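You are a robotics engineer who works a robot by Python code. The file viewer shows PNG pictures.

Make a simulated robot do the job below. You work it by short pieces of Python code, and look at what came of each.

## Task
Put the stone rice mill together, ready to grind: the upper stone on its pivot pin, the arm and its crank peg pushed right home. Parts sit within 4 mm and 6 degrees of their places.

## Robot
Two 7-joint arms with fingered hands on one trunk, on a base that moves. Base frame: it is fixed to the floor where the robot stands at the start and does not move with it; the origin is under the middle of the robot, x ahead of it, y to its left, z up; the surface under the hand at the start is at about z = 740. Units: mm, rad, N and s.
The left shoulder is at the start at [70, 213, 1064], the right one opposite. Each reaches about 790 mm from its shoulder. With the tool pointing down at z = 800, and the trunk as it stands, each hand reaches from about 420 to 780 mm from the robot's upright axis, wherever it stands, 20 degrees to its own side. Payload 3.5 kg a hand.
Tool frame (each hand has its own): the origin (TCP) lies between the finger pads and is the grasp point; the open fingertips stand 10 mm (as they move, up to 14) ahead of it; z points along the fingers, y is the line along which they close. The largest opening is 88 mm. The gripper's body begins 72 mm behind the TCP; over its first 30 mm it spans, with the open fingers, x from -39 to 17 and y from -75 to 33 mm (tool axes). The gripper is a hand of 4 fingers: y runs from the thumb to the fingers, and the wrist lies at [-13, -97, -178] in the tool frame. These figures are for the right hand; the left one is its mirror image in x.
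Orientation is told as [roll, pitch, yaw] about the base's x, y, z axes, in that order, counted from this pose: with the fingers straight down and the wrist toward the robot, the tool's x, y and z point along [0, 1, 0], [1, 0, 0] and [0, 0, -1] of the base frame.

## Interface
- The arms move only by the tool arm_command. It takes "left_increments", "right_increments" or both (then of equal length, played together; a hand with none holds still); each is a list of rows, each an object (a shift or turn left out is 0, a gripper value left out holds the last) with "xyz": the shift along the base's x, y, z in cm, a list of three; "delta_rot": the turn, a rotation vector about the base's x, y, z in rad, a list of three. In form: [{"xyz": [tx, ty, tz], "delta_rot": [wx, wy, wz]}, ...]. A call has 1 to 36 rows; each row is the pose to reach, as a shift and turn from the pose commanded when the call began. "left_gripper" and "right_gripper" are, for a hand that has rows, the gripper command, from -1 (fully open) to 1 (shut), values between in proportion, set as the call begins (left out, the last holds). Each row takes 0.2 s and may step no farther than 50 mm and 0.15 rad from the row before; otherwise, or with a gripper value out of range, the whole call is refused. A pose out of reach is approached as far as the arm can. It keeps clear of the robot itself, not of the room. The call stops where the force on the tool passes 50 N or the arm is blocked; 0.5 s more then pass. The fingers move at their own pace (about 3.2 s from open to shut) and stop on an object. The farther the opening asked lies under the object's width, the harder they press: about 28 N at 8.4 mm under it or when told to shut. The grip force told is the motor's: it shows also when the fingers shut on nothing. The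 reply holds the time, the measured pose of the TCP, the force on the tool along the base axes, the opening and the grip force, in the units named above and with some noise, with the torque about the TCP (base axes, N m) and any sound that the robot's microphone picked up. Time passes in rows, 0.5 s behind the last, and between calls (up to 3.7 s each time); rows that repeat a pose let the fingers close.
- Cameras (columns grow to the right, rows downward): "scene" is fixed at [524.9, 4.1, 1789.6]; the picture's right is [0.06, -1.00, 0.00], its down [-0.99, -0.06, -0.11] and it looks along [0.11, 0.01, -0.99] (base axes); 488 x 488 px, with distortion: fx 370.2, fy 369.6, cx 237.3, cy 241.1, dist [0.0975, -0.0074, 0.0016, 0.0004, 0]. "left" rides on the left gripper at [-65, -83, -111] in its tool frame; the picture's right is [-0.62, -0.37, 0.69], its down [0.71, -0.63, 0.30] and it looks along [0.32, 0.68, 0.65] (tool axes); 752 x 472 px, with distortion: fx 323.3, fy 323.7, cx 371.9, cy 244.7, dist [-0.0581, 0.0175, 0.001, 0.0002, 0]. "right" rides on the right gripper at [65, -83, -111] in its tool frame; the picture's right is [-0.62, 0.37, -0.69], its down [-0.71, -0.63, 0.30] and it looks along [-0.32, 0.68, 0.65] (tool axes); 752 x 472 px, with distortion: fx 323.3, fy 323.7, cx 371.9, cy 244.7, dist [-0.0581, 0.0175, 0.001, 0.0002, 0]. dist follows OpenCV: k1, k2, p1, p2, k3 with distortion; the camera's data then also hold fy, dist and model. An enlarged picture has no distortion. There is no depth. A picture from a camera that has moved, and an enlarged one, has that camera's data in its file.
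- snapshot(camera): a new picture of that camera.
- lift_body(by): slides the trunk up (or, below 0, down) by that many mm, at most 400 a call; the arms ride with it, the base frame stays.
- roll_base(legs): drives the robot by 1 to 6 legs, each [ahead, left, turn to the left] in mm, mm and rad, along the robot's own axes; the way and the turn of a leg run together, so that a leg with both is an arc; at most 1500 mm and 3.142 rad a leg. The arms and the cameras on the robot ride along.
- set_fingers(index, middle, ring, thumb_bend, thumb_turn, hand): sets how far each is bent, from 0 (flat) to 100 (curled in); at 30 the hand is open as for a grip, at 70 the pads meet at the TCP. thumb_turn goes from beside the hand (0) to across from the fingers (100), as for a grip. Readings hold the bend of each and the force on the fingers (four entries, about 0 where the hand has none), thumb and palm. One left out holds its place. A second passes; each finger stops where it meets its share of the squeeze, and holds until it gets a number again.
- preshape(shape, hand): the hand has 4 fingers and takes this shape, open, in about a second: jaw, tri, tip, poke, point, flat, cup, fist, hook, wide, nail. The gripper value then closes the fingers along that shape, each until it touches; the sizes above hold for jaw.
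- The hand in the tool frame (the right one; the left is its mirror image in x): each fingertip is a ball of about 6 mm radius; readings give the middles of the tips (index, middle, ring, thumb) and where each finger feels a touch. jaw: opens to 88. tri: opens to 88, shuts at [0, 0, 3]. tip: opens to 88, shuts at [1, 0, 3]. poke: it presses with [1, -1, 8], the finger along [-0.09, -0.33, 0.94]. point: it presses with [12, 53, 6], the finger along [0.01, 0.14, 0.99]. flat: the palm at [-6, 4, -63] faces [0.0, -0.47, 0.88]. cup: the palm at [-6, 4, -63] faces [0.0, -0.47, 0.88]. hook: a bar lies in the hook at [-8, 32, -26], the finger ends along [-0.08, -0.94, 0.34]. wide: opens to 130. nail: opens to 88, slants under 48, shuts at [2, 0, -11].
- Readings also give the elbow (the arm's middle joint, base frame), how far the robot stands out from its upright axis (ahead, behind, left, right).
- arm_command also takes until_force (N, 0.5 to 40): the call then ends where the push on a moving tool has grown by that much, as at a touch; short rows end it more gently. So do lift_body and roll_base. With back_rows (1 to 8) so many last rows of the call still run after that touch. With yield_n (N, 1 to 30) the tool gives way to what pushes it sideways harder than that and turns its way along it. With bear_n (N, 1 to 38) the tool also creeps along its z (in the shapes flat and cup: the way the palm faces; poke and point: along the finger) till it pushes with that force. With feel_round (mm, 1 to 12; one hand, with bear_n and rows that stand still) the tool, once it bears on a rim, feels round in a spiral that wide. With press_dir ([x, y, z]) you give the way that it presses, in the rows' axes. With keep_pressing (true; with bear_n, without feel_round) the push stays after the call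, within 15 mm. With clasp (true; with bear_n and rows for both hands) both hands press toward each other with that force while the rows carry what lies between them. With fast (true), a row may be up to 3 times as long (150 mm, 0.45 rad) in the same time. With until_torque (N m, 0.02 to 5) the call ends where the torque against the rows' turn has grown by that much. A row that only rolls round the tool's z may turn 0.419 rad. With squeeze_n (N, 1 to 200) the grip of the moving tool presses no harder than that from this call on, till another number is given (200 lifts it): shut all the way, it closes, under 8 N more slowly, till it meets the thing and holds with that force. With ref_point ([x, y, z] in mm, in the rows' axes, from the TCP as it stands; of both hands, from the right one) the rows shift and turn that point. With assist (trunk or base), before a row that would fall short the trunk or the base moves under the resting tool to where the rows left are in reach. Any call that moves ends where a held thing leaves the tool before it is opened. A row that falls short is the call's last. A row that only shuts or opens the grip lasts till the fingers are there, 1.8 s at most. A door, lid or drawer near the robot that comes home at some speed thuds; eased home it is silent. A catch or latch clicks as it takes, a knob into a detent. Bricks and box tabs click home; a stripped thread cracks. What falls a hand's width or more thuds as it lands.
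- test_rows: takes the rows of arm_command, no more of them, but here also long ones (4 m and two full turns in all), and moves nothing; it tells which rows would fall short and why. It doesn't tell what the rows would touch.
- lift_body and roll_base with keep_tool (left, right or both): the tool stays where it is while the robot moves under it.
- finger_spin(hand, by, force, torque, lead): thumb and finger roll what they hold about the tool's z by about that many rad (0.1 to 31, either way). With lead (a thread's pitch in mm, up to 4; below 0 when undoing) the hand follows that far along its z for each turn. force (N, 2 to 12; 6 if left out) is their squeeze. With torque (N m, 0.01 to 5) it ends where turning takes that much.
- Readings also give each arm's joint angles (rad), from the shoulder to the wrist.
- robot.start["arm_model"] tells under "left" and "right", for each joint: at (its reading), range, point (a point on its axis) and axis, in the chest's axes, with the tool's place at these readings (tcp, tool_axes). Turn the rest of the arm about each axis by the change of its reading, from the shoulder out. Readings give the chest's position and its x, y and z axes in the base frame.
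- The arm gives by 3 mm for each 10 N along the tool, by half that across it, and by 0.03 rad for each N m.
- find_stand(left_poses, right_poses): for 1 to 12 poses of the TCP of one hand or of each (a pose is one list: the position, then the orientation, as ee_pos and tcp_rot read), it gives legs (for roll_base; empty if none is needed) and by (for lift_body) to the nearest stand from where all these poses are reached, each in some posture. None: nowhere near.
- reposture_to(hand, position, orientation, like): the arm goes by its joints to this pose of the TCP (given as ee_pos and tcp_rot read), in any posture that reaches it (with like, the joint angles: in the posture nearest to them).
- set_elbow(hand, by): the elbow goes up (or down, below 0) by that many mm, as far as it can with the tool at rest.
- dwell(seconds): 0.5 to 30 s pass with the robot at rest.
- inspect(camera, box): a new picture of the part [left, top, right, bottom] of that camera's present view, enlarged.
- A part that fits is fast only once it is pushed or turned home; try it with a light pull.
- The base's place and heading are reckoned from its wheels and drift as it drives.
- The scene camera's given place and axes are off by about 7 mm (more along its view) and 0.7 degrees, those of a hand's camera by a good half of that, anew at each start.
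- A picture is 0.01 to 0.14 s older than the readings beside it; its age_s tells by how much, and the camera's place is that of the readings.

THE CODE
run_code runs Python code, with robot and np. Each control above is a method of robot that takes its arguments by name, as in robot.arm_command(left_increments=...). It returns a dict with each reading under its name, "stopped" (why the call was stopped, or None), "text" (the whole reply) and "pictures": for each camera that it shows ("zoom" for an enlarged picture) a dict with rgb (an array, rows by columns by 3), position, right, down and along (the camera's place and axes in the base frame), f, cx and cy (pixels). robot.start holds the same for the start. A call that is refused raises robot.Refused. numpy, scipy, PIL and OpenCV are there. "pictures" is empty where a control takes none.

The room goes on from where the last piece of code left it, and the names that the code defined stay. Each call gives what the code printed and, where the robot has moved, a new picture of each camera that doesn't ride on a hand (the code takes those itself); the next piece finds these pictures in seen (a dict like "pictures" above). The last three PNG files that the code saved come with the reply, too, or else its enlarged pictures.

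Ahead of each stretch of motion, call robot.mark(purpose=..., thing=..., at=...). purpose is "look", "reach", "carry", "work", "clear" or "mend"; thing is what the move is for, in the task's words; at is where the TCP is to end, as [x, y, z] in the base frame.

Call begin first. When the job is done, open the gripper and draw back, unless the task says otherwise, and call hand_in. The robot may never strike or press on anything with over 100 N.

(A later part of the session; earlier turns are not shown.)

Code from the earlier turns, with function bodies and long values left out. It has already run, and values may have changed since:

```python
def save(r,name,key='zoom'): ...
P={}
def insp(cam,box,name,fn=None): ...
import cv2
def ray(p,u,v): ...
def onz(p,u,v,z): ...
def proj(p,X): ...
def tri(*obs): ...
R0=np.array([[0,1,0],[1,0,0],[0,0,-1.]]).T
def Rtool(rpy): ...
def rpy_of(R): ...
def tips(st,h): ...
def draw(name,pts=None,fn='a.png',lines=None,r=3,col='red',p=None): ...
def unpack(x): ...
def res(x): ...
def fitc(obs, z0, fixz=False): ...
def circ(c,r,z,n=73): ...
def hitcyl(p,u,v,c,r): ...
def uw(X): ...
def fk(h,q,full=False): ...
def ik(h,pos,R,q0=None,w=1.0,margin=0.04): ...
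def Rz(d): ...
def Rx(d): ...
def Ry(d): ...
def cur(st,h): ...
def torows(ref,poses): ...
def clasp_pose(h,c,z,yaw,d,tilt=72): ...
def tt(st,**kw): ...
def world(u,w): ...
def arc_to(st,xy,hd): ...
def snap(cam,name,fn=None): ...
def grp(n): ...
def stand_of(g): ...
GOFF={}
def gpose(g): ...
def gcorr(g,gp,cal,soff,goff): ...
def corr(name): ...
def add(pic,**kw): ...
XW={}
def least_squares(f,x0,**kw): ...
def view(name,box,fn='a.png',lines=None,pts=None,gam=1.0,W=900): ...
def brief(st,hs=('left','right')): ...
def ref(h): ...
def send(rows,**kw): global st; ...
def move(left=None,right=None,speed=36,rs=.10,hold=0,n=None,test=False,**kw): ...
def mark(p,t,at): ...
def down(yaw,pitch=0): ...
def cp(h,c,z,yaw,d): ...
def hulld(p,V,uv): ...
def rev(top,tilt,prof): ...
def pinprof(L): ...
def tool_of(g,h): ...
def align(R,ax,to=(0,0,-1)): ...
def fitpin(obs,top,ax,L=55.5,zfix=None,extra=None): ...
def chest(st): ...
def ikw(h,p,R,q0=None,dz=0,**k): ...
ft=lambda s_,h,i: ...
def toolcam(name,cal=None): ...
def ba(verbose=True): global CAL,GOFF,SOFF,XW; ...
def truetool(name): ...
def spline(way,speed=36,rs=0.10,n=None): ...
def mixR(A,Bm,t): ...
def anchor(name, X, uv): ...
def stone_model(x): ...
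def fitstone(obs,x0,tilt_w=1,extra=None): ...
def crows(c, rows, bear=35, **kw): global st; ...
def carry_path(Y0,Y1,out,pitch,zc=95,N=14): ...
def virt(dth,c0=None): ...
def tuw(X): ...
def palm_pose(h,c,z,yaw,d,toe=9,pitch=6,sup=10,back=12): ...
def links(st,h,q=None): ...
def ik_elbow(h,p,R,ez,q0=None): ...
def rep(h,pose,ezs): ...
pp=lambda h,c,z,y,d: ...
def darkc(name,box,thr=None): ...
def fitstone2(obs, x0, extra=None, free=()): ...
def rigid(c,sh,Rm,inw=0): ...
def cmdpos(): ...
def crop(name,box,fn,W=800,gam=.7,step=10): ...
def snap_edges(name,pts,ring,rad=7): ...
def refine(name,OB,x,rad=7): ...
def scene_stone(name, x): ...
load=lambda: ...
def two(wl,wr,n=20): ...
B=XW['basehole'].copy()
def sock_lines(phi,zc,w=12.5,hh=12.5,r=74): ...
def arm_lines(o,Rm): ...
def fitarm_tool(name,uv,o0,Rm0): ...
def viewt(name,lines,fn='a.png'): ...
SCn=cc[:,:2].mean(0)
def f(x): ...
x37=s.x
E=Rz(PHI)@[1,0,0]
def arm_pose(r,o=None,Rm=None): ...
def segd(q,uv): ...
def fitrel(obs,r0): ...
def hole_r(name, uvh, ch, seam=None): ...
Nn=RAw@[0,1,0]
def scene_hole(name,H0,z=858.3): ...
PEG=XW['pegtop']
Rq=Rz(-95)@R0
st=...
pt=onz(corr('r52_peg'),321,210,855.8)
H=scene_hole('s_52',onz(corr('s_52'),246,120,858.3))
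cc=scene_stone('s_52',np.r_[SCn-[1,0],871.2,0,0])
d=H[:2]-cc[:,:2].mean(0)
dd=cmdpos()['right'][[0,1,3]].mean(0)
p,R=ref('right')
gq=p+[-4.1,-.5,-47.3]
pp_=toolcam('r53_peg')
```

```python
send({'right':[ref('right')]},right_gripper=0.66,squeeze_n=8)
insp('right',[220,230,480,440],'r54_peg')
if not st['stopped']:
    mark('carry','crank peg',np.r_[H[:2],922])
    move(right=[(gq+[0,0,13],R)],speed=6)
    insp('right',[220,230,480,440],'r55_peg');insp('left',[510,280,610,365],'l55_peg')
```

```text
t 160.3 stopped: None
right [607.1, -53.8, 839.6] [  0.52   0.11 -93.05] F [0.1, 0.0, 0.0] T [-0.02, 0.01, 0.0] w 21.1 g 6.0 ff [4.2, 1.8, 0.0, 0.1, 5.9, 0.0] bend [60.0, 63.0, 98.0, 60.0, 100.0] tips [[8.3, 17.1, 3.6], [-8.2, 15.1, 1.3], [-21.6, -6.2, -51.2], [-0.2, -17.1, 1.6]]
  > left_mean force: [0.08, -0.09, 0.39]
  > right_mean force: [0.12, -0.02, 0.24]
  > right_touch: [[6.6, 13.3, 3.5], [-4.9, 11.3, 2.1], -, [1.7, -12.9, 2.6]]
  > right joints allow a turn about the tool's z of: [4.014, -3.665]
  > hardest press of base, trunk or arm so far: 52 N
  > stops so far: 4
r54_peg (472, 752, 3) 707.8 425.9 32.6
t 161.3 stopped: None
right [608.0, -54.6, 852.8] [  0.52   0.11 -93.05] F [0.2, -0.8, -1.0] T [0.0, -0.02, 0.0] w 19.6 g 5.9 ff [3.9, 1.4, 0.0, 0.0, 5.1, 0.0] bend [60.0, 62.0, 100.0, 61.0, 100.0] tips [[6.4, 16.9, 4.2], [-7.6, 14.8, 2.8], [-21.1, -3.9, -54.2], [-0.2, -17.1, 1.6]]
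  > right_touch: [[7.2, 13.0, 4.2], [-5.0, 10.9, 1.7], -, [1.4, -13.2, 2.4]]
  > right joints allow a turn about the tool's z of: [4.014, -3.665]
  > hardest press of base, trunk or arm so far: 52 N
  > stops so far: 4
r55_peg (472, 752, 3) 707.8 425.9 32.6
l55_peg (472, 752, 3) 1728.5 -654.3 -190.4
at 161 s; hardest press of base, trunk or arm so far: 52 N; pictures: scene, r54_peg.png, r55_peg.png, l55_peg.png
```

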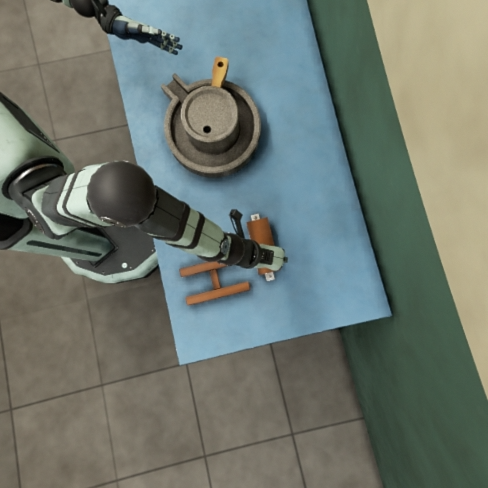

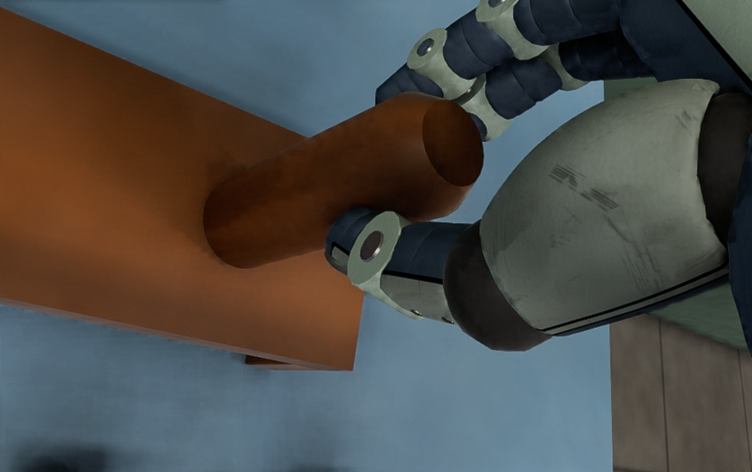

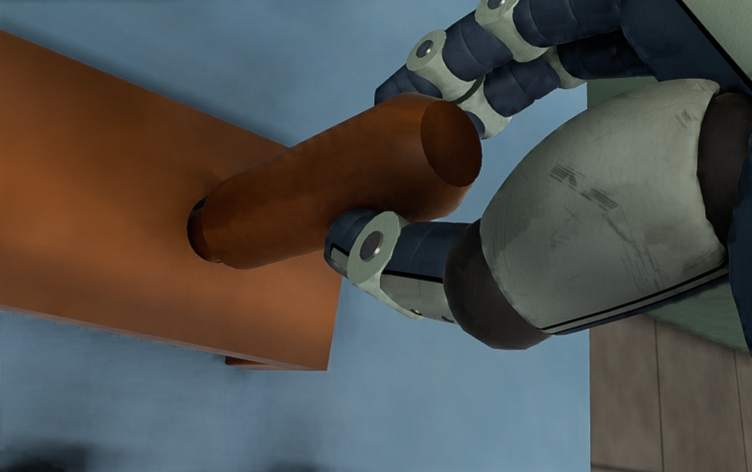

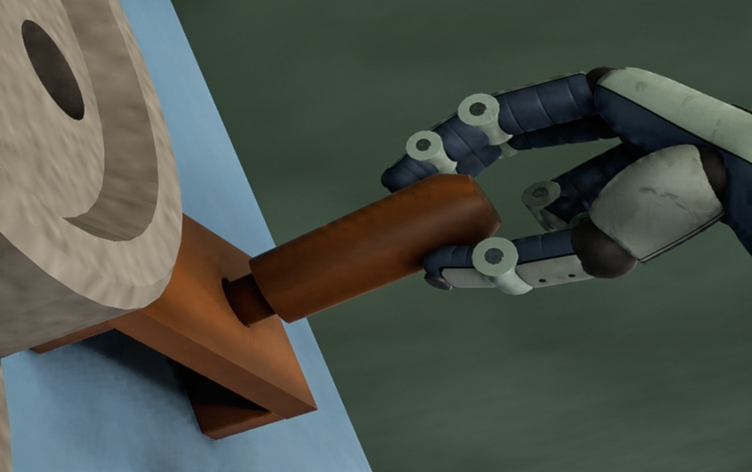

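```python
move(right=[(gq+[0,0,46],R)],speed=10)
insp('right',[220,230,480,440],'r56_peg');insp('left',[520,275,620,360],'l56_peg')
```

```text
t 162.7 stopped: None
right [607.6, -54.1, 887.9] [  0.52   0.   -93.05] F [-0.2, 0.3, -0.4] T [0.0, 0.01, -0.04] w 19.6 g 5.4 ff [3.9, 1.5, 0.0, 0.0, 5.0, 0.0] bend [60.0, 62.0, 100.0, 61.0, 100.0] tips [[6.4, 16.9, 4.2], [-7.6, 14.8, 2.8], [-21.3, -4.0, -54.6], [-0.2, -17.1, 1.6]]
  > right_touch: [[6.8, 13.6, 4.0], [-4.7, 10.8, 2.5], -, [1.0, -13.4, 3.4]]
  > right joints allow a turn about the tool's z of: [4.014, -3.84]
  > hardest press of base, trunk or arm so far: 52 N
  > stops so far: 4
r56_peg (472, 752, 3) 707.8 425.9 32.6
l56_peg (472, 752, 3) 1726.7 -709.2 -163.2
at 163 s; hardest press of base, trunk or arm so far: 52 N; pictures: scene, r56_peg.png, l56_peg.png
```

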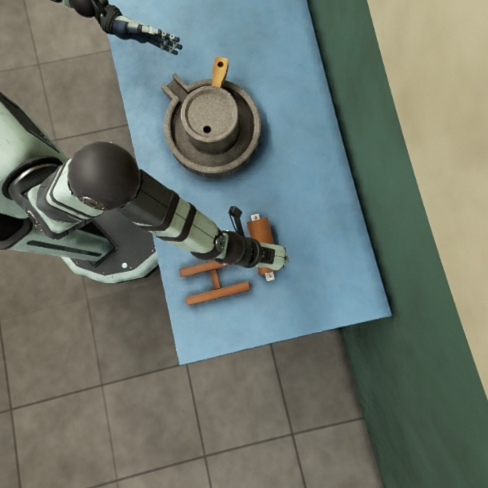

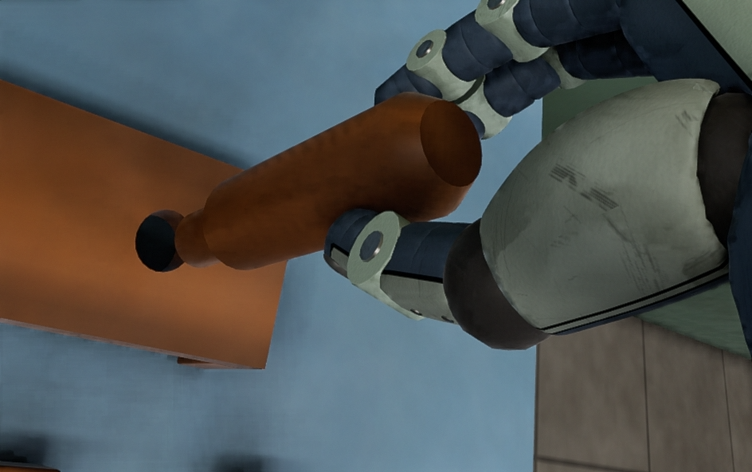

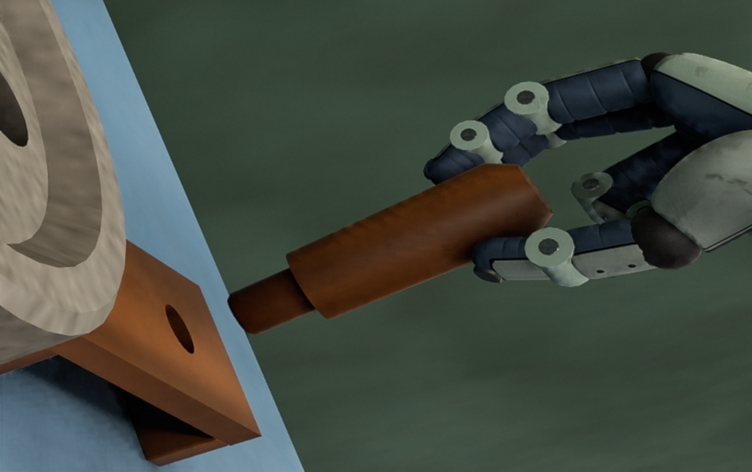

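```python
RH=onz(corr('r56_peg'),162.5,241,778);print(RH,anchor('l56_peg',RH,(179.5,329)))
def peg_model(x):
    Hs,Rm=rev(x[:3],x[3:5],[(9,0),(13.6,7.5),(x[6],30),(12.3,78)]);Ts,_=rev(x[:3],x[3:5],[(7.7,78),(7.7,x[5]-1.5),(6.2,x[5])]);return Hs,Ts,Rm
def fitpeg(obs,x0):
    cps={n:corr(n) for n in obs}
    def f(x):
        Hs,Ts,_=peg_model(x);r=[]
        for n in obs:
            for k,uv in obs[n].items():
                r.append(proj(cps[n],x[:3])[0]-uv if k=='top' else hulld(cps[n],np.vstack(Hs if k=='H' else Ts),np.array(uv,float)))
        return np.concatenate(r+[[(x[6]-13.7)*2,(x[5]-102)/2]])
    s=least_squares(f,x0);print(s.x,'rms',np.sqrt(np.mean(s.fun**2)).round(2));return s.x
OPR={'top':np.array((451,144)),'H':[(410,93),(330,128),(230,179),(203,225),(240,269),(320,251),(435,219),(482,152)],'T':[(174,241),(197,266),(190,213)]}
xp=fitpeg({'r56_peg':OPR,'l56_peg':{'H':[(287,255),(327,319),(420,191),(470,262),(490,163),(517,165),(552,212)],'T':[(228,296),(250,333),(285,269),(312,310),(235,318)]}},np.r_[607.5,-54,903,0,0,102,13.7])
pt_,Rt_=truetool('r56_peg');Hs,Ts,Rm=peg_model(xp)
peg_ax=Rt_.T@Rm@[0,0,-1];peg_bot=Rt_.T@(xp[:3]+Rm@[0,0,-xp[5]]-pt_);print(np.degrees(peg_ax),peg_bot,Rt_.T@(xp[:3]-pt_))
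view('r56_peg',[120,60,520,320],lines=Hs+Ts,gam=.7);view('l56_peg',[150,120,600,400],lines=Hs+Ts,gam=.7,fn='b.png')
Rh=align(Rz(-58)@R0,peg_ax);Hh=np.r_[H[:2],858.3]
tg=Hh+[-2,-2,6]-Rh@peg_bot;p,R=ref('right')
rows=move(right=[([800,-62,925],mixR(R,Rh,.3)),([1010,-10,962],mixR(R,Rh,.7)),(tg+[-6,-14,6],Rh),(tg,Rh)],speed=30,test=True)
print([(round(np.linalg.norm((a+b@peg_bot)[:2]-B[:2])),round((a+b@peg_bot)[2])) for a,b in rows['right']])
```

```text
[610.09 -54.12 778.  ] [ 1.9  -2.06 -0.56]
[609.85 -60.01 902.18   3.8    1.01 103.96  13.24] rms 0.75
[-1.79 -3.66 57.15] [-1.66 -2.48 88.18] [  1.58   4.16 -15.52]
25 every row is in reach
right fingertips at the last pose, as now bent (base frame): [[1111.0, 108.0, 950.0], [1098.0, 102.0, 950.0], [1072.0, 112.0, 1006.0], [1086.0, 132.0, 949.0]]
[(397, 799), (390, 801), (378, 804), (362, 808), (341, 813), (319, 818), (297, 824), (276, 830), (257, 835), (239, 840), (221, 846), (204, 852), (189, 858), (176, 864), (165, 868), (157, 872), (151, 874), (144, 874), (137, 873), (131, 873), (130, 872), (133, 871), (136, 869), (138, 866), (138, 864)]
at 163 s; hardest press of base, trunk or arm so far: 52 N; pictures: scene, a.png, b.png
```

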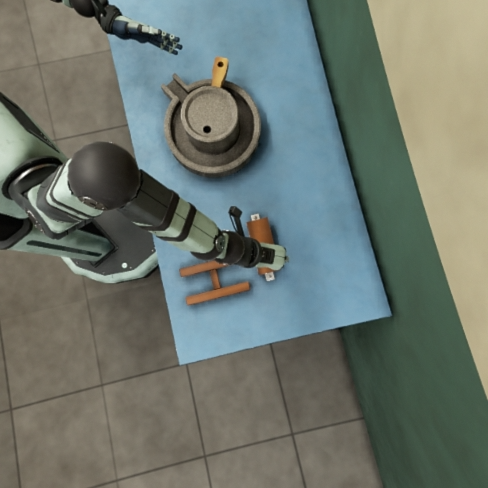

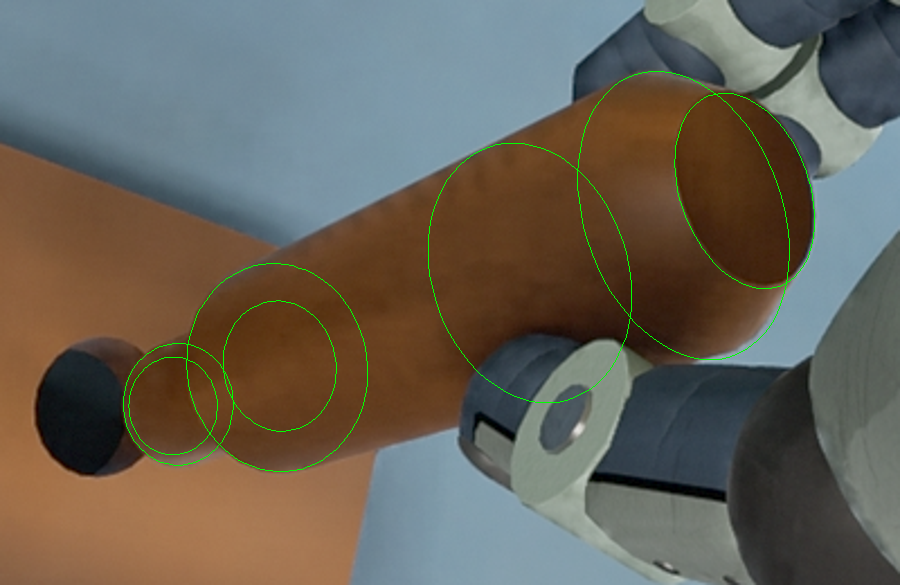

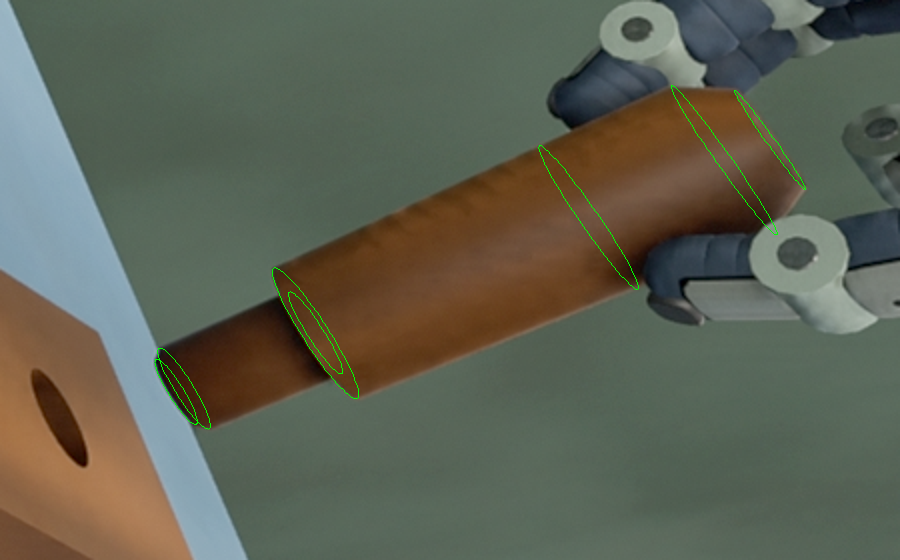

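```python
mark('carry','crank peg',tg+[0,0,-31])
send(rows)
insp('right',[220,230,480,440],'r57_peg');insp('right',[225,305,315,380],'r57_tip');insp('scene',[195,35,255,95],'s_57');insp('left',[350,100,500,220],'l57_peg')
```

```text
t 168.8 stopped: None
right [1096.1, 118.4, 951.5] [  2.06  -3.61 -56.67] F [0.6, 0.9, 0.7] T [0.0, -0.05, -0.02] w 20.2 g 5.6 ff [4.6, 1.0, 0.1, 0.0, 5.1, 0.1] bend [60.0, 63.0, 100.0, 60.0, 100.0] tips [[7.4, 15.9, 3.2], [-7.6, 14.8, 2.8], [-21.3, -4.0, -54.6], [-0.3, -17.8, 3.7]]
  > right_touch: [[7.3, 11.1, 2.5], [-5.0, 10.1, 1.8], -, [0.0, -12.7, 2.7]]
  > right joints allow a turn about the tool's z of: [0.175, -2.094]
  > hardest press of base, trunk or arm so far: 52 N
  > stops so far: 4
r57_peg (472, 752, 3) 707.8 425.9 32.6
r57_tip (472, 752, 3) 1972.3 1006.9 -368.5
s_57 (488, 488, 3) 3055.0 344.1 1669.8
l57_peg (472, 752, 3) 1241.1 167.6 566.3
at 169 s; hardest press of base, trunk or arm so far: 52 N; pictures: scene, r57_tip.png, s_57.png, l57_peg.png
```

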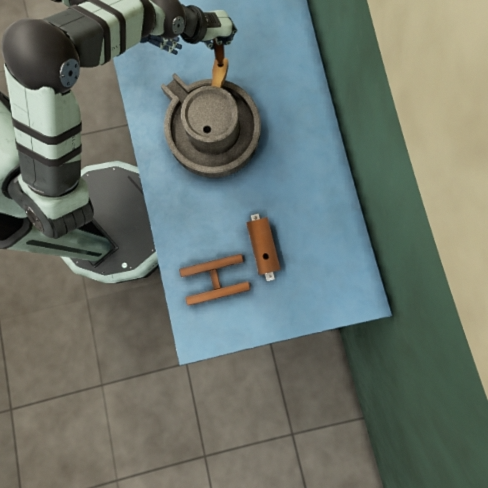

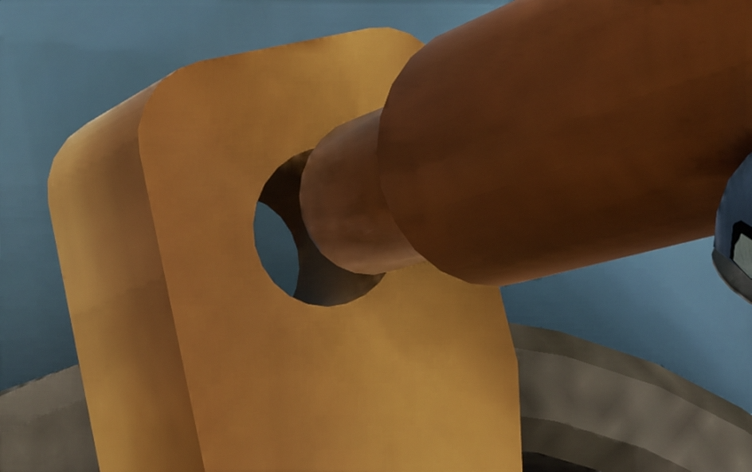

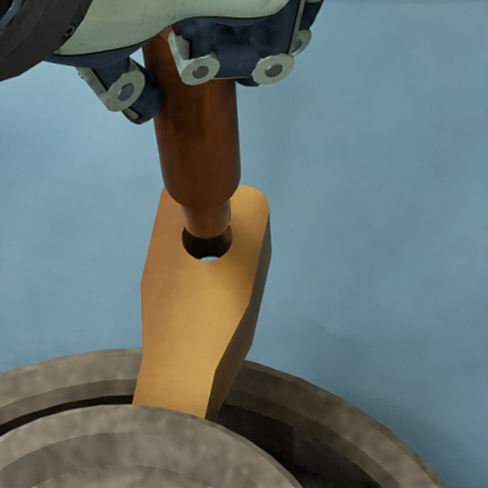

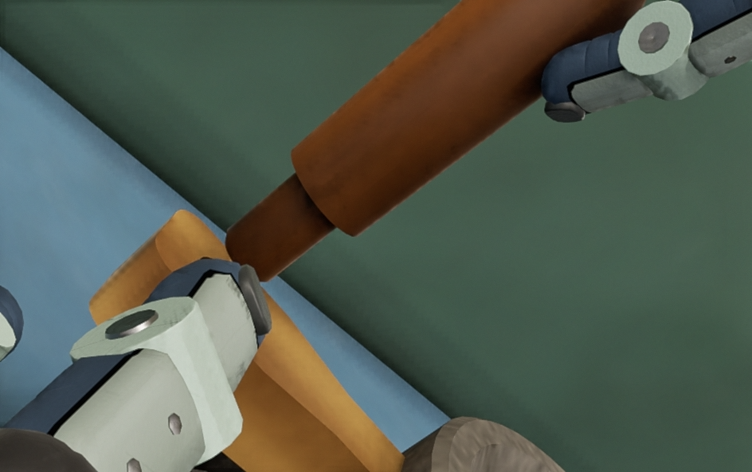

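```python
hr,_=fitc([('r57_tip',[(253,225),(266,184),(305,151),(272,278),(328,306),(380,281)])],858.3,True);hs,_=fitc([('s_57',[(181.5,237),(232,237),(207,260.5),(189,254),(226,253)])],858.3,True);print(hr,hs,Hh)
for n,h_ in(('r57_tip',hr),): print(anchor(n,Hh,proj(corr(n),np.r_[h_[:2],858.3])[0]))
GOFF['l57']=GOFF['l37']+np.r_[gpose('l57')[1].T@(np.r_[SCn,871.3]-x37),0,0,0]
xp2=fitpeg({'r57_tip':{'H':[(378,150),(400,73),(470,23),(425,257),(490,285),(700,240)],'T':[(300,195),(320,142),(365,115),(325,255),(372,274),(415,263)]},
 's_57':{'H':[(155,130),(163,180),(238,120),(241,170),(202,208)],'T':[(184,218),(230,213),(207,238)]},
 'l57_peg':{'H':[(291,152),(355,236),(440,18),(520,112)],'T':[(226,232),(290,177),(330,231),(275,277)]}},np.r_[Hh+[0,0,110],0,0,104,13.3])
Hs,Ts,Rm=peg_model(xp2);tip=xp2[:3]+Rm@[0,0,-xp2[5]];print(tip-Hh)
view('r57_tip',[200,20,600,350],lines=Hs+Ts+[circ(Hh,8.2,858.3)],gam=.7);view('l57_peg',[150,20,550,320],lines=Hs+Ts+[circ(Hh,8.2,858.3)],gam=.7,fn='b.png')
```

```text
[1099.04  118.4     8.25  858.3 ] [1099.43  118.01    8.27  858.3 ] [1099.59  118.11  858.3 ]
[ 0.55 -0.23  0.12]
[1099.43  117.34  969.15    0.11   -0.83  103.79   13.45] rms 1.66
[ 1.34 -0.56  7.08]
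at 169 s; hardest press of base, trunk or arm so far: 52 N; pictures: a.png, b.png
```

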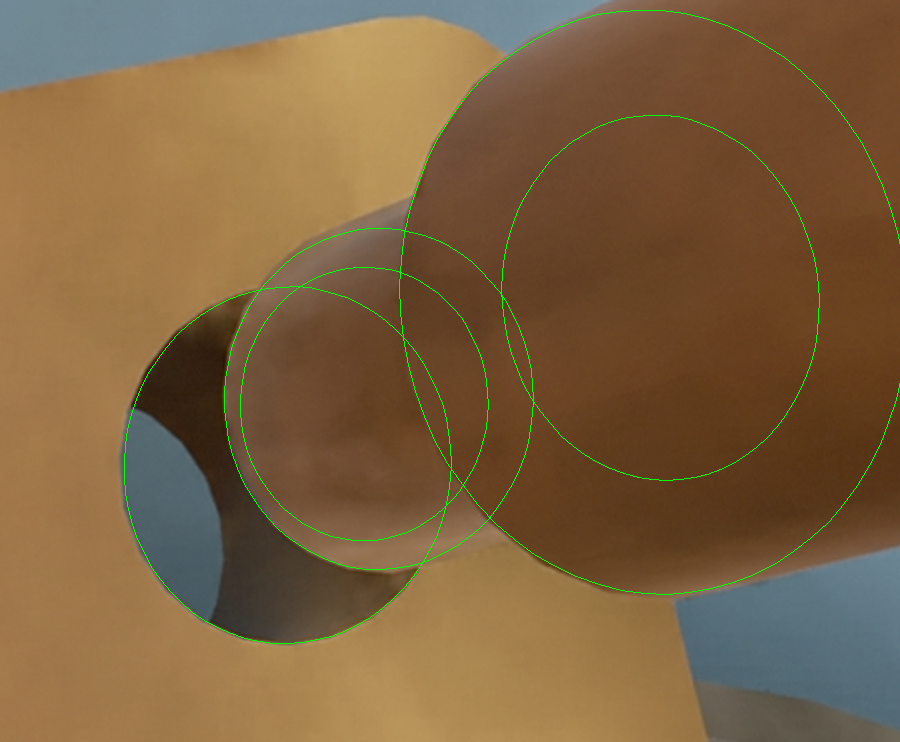

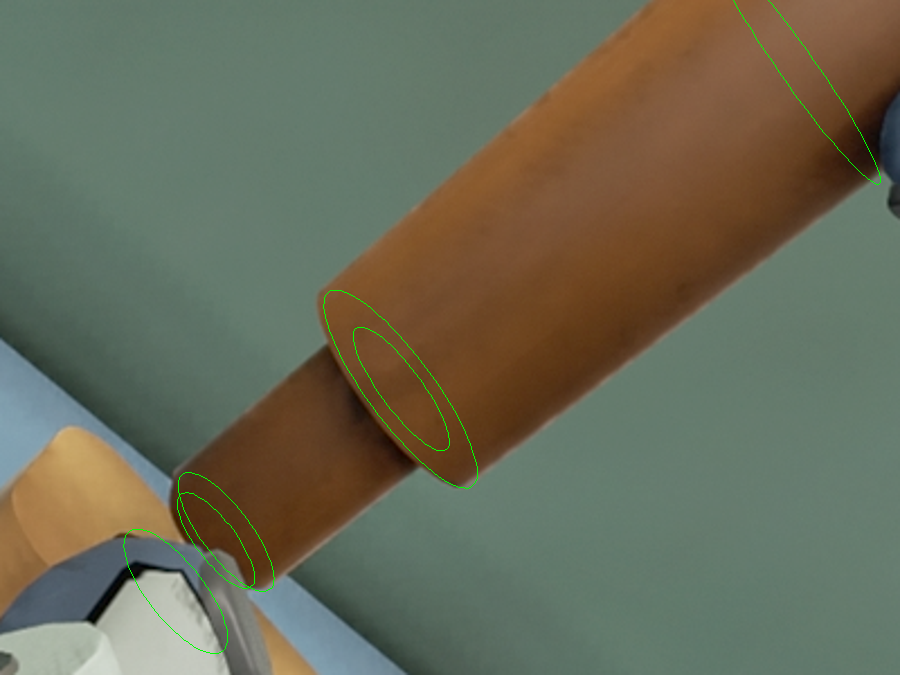

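```python
p,R=ref('right');tipc=p+R@peg_bot;dR=Ry(.7)
p2=tipc+dR@(p-tipc)+[-1.2,.5,0];R2=dR@R
mark('work','crank peg',p2+[0,0,-33])
z0=cur(st,'right')[0]
move(right=[(p2+[0,0,-3],R2),(p2+[0,0,-35],R2)],speed=4,until_force=3)
print(cur(st,'right')[0]-z0)
insp('right',[220,230,480,440],'r58_peg');insp('scene',[195,35,255,95],'s_58');insp('left',[350,100,500,220],'l58_peg')
```

```text
t 171.2 stopped: None
right [1095.7, 118.6, 918.7] [  1.78  -3.44 -56.67] F [0.4, -0.4, 1.6] T [0.01, -0.03, -0.01] w 19.9 g 6.1 ff [4.7, 1.3, 0.0, 0.0, 5.3, 0.1] bend [60.0, 63.0, 100.0, 60.0, 100.0] tips [[7.4, 15.9, 3.2], [-7.6, 14.8, 2.8], [-21.3, -4.0, -54.6], [0.2, -16.9, 1.5]]
  > right_touch: [[7.1, 13.1, 3.3], [-5.2, 11.1, 1.8], -, [1.0, -13.4, 2.6]]
  > right joints allow a turn about the tool's z of: [0.175, -2.269]
  > hardest press of base, trunk or arm so far: 52 N
  > stops so far: 4
[ -0.4   0.2 -32.8]
r58_peg (472, 752, 3) 707.8 425.9 32.6
s_58 (488, 488, 3) 3055.0 344.1 1669.8
l58_peg (472, 752, 3) 1241.1 167.6 566.3
at 171 s; hardest press of base, trunk or arm so far: 52 N; pictures: scene, r58_peg.png, s_58.png, l58_peg.png
```

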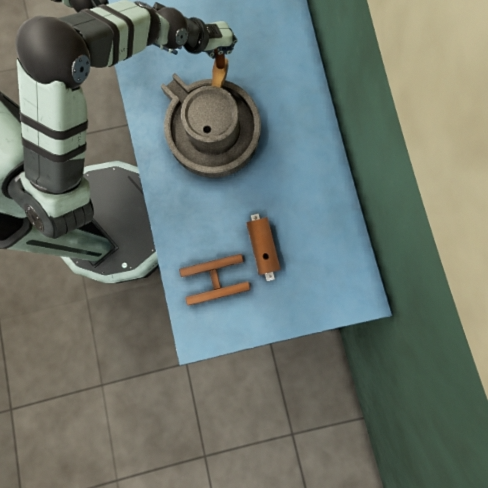

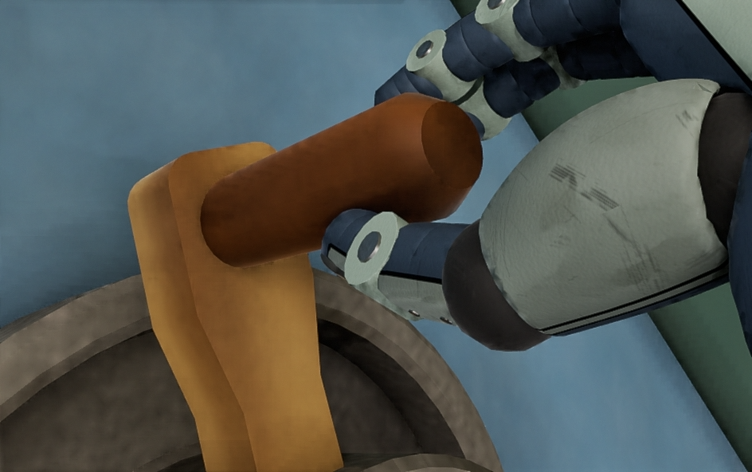

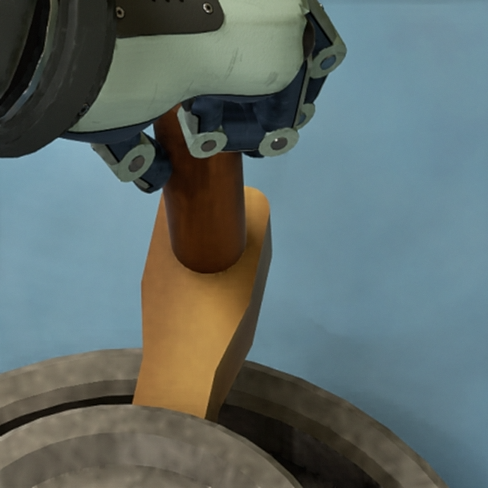

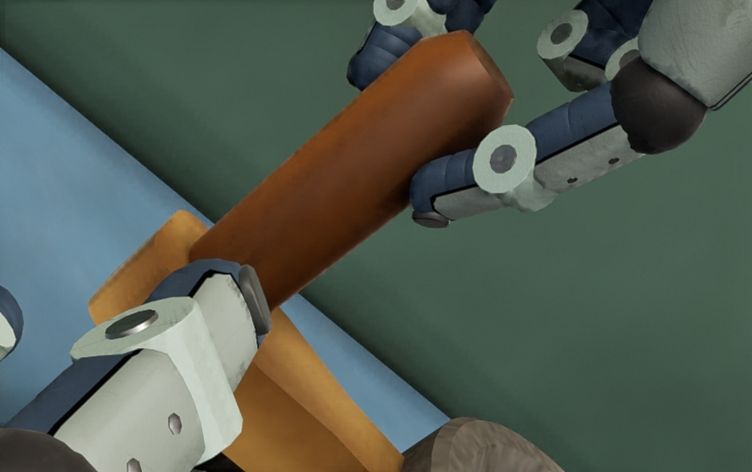

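```python
move(right=[(p2+[0,0,-38.5],R2)],n=2,hold=1)
insp('left',[350,100,500,220],'l59_peg')
print(cv2.phaseCorrelate(P['l58_peg']['rgb'].astype(float)[20:120,420:530,0],P['l59_peg']['rgb'].astype(float)[20:120,420:530,0]))
view('s_58',[130,170,290,310],lines=[circ(Hh,12.4,858.3)],gam=.7,W=640)
```

```text
t 171.9 stopped: None
right [1096.1, 118.8, 916.8] [  1.66  -3.5  -56.55] F [0.9, -0.5, 4.1] T [-0.01, -0.01, 0.04] w 20.6 g 8.1 ff [5.5, 1.6, 0.1, 0.0, 6.6, 0.0] bend [60.0, 63.0, 100.0, 60.0, 100.0] tips [[8.0, 16.4, 3.3], [-7.3, 13.6, 2.8], [-21.3, -4.0, -54.6], [1.0, -16.9, 1.5]]
  > right_touch: [[7.0, 13.7, 2.9], [-4.7, 9.7, 2.0], -, [1.0, -13.3, 2.9]]
  > right joints allow a turn about the tool's z of: [0.175, -2.269]
  > hardest press of base, trunk or arm so far: 52 N
  > stops so far: 4
l59_peg (472, 752, 3) 1241.1 167.6 566.3
((-7.566633503021436, 1.5094157020393553), 0.17695096117654702)
at 172 s; hardest press of base, trunk or arm so far: 52 N; pictures: scene, l59_peg.png, a.png
```

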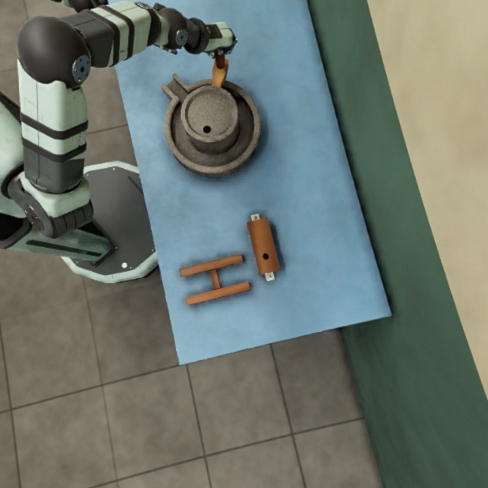

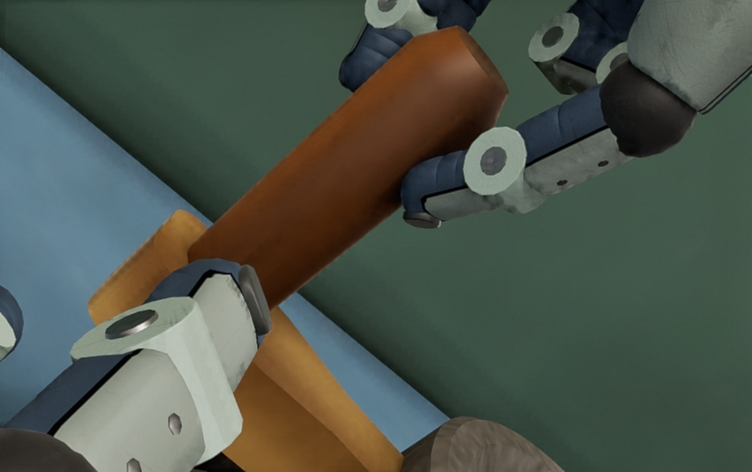

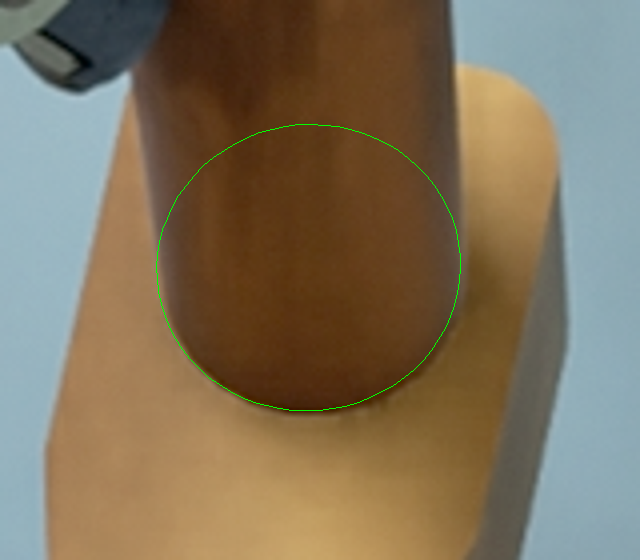

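```python
p,R=ref('right');pl,Rl=ref('left')
end=np.array([930,-20,1010.]);endl=pl+[0,70,70]
mark('clear','crank peg',end)
send({'right':[(p+[0,0,2],R)]},right_gripper=-0.15)
if not st['stopped']:
    kw=dict(right=[(p+[0,0,48],R),(p+[-40,-40,80],R),(end,Rz(-60)@R0)],left=[(endl,Rl)],speed=30)
    rows=move(test=True,**kw);send(rows,right_gripper=-1)
insp('scene',[150,20,310,190],'s_60');snap('left','L60');insp('scene',[170,40,270,140],'s_61')
```

```text
t 172.6 stopped: None
right [1094.7, 117.4, 916.3] [  1.55  -3.27 -56.67] F [-0.8, -0.7, 0.7] T [0.0, -0.01, 0.0] w 22.8 g 0.1 ff [0.3, 0.1, 0.1, 0.0, 0.3, 0.0] bend [59.0, 62.0, 100.0, 59.0, 100.0] tips [[7.8, 17.8, 4.5], [-7.2, 15.2, 2.2], [-21.3, -4.0, -54.6], [0.0, -19.8, 1.1]]
  > right_touch: [[6.3, 12.5, 4.2], -, -, [1.8, -13.0, 2.7]]
  > right joints allow a turn about the tool's z of: [0.175, -2.269]
  > hardest press of base, trunk or arm so far: 52 N
  > stops so far: 4
12 every row is in reach
left fingertips at the last pose, as now bent (base frame): [[1143.0, 307.0, 944.0], [1140.0, 304.0, 918.0], [1137.0, 319.0, 898.0], [1129.0, 342.0, 987.0]]
right fingertips at the last pose, as now bent (base frame): [[948.0, -35.0, 1007.0], [935.0, -41.0, 1007.0], [910.0, -28.0, 1064.0], [918.0, -1.0, 1008.0]]
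t 176.6 stopped: None
left [1083.6, 371.8, 953.4] [-89.04  17.88 -62.28] F [-0.5, -0.3, 0.1] T [0.02, 0.0, 0.02] w 59.6 g 0.1 ff [0.0, 0.1, 0.1, 0.0, 0.0, 0.1] bend [0.0, 0.0, 0.0, 77.0, 24.0] tips [[-15.2, 83.3, -22.9], [8.3, 92.5, -20.0], [32.2, 84.7, -23.8], [-45.1, 33.9, -29.4]]
right [930.3, -19.4, 1011.1] [  0.74  -0.17 -58.44] F [-0.1, -0.1, -0.3] T [-0.01, 0.02, -0.02] w 83.0 g 0.1 ff [0.1, 0.0, 0.0, 0.1, 0.1, 0.0] bend [30.0, 30.0, 95.0, 34.0, 98.0] tips [[7.1, 50.1, 2.3], [-6.6, 50.8, 3.4], [-20.6, -5.6, -46.6], [-0.1, -49.8, 1.1]]
  > left joints allow a turn about the tool's z of: [1.92, -4.014]
  > right joints allow a turn about the tool's z of: [2.269, -1.745]
  > hardest press of base, trunk or arm so far: 52 N
  > stops so far: 4
s_60 (488, 488, 3) 1099.8 265.4 639.0
s_61 (488, 488, 3) 1821.7 328.1 974.5
at 177 s; hardest press of base, trunk or arm so far: 52 N; pictures: scene, s_60.png, L60.png, s_61.png
```

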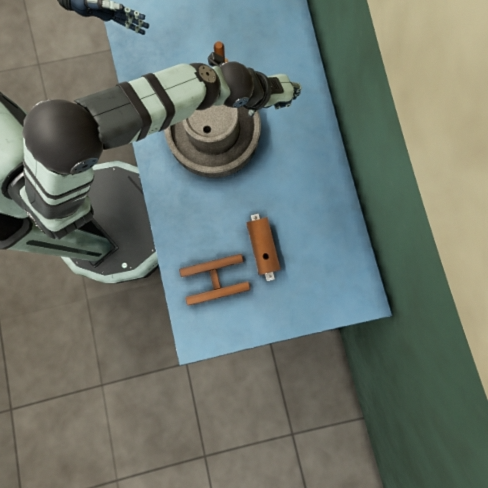

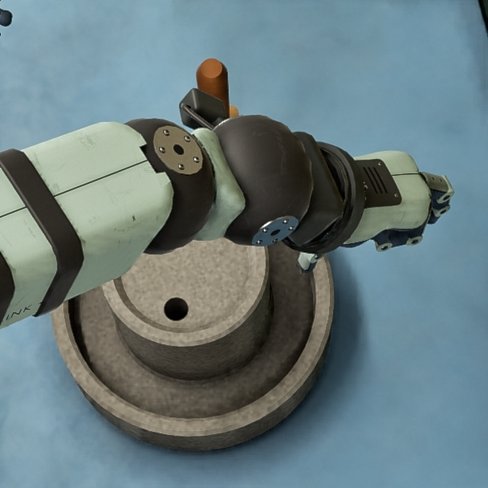

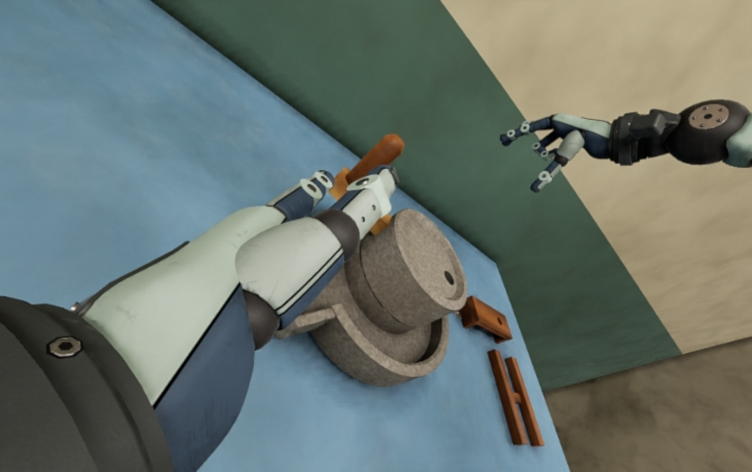

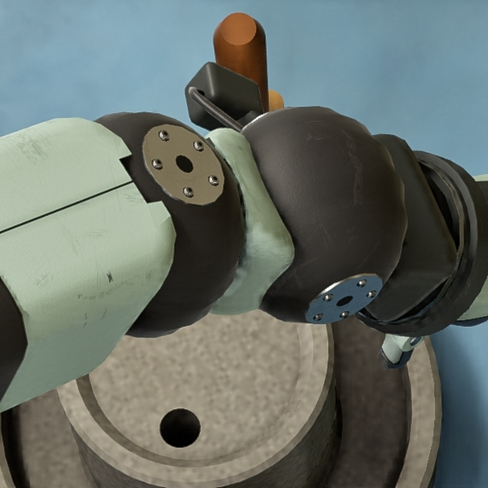

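```python
insp('left',[310,120,480,340],'l60_all')
xq=np.r_[Hh+[0,0,78],0,0,104,13.4];Hs,Ts,_=peg_model(xq)
d=Hh[:2]-cc[:,:2].mean(0);Ra_=Rz(np.degrees(np.arctan2(d[1],d[0])));oa=Hh-Ra_@[105,0,12]
Ls=Hs+arm_lines(oa,Ra_)+stone_model(np.r_[B[:2],871.2,0,0])[0][2:4]
view('l60_all',[230,0,560,472],lines=Ls,gam=.7,W=660);view('s_61',[190,0,320,130],lines=Ls,gam=.8,W=650,fn='b.png')
print('peg top vs hole',onz(corr('s_61'),239,29,936.3)-Hh)
print('feed hole then/now',darkc('s_52',[150,400,210,460])[0],darkc('s_61',[150,400,210,460])[0])
P['s_end']=seen['scene']
print('rest corner moved',onz(corr('s_end'),180,272,758)-onz(corr('S0'),181,273,758))
```

```text
l60_all (472, 752, 3) 685.0 326.1 268.0
peg top vs hole [ 1.02 -1.06 78.  ]
feed hole then/now [179.63 427.81] [179.63 427.8 ]
rest corner moved [2.49 3.11 0.  ]
at 177 s; hardest press of base, trunk or arm so far: 52 N; pictures: l60_all.png, a.png, b.png
```

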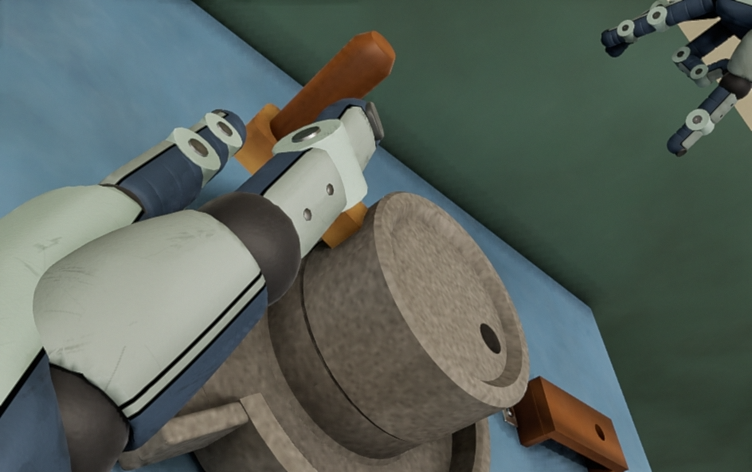

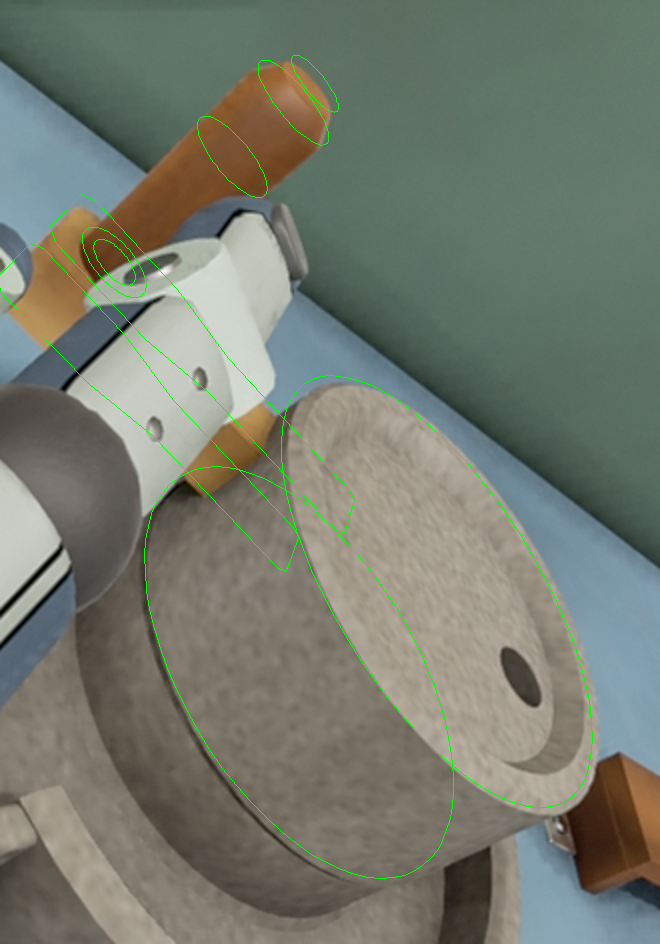

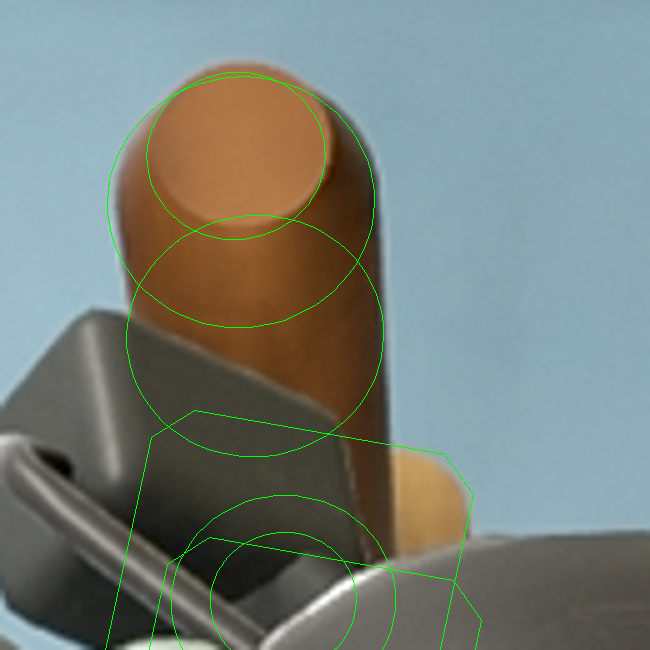

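Request:
hand_in()

```text
Handed in.
```

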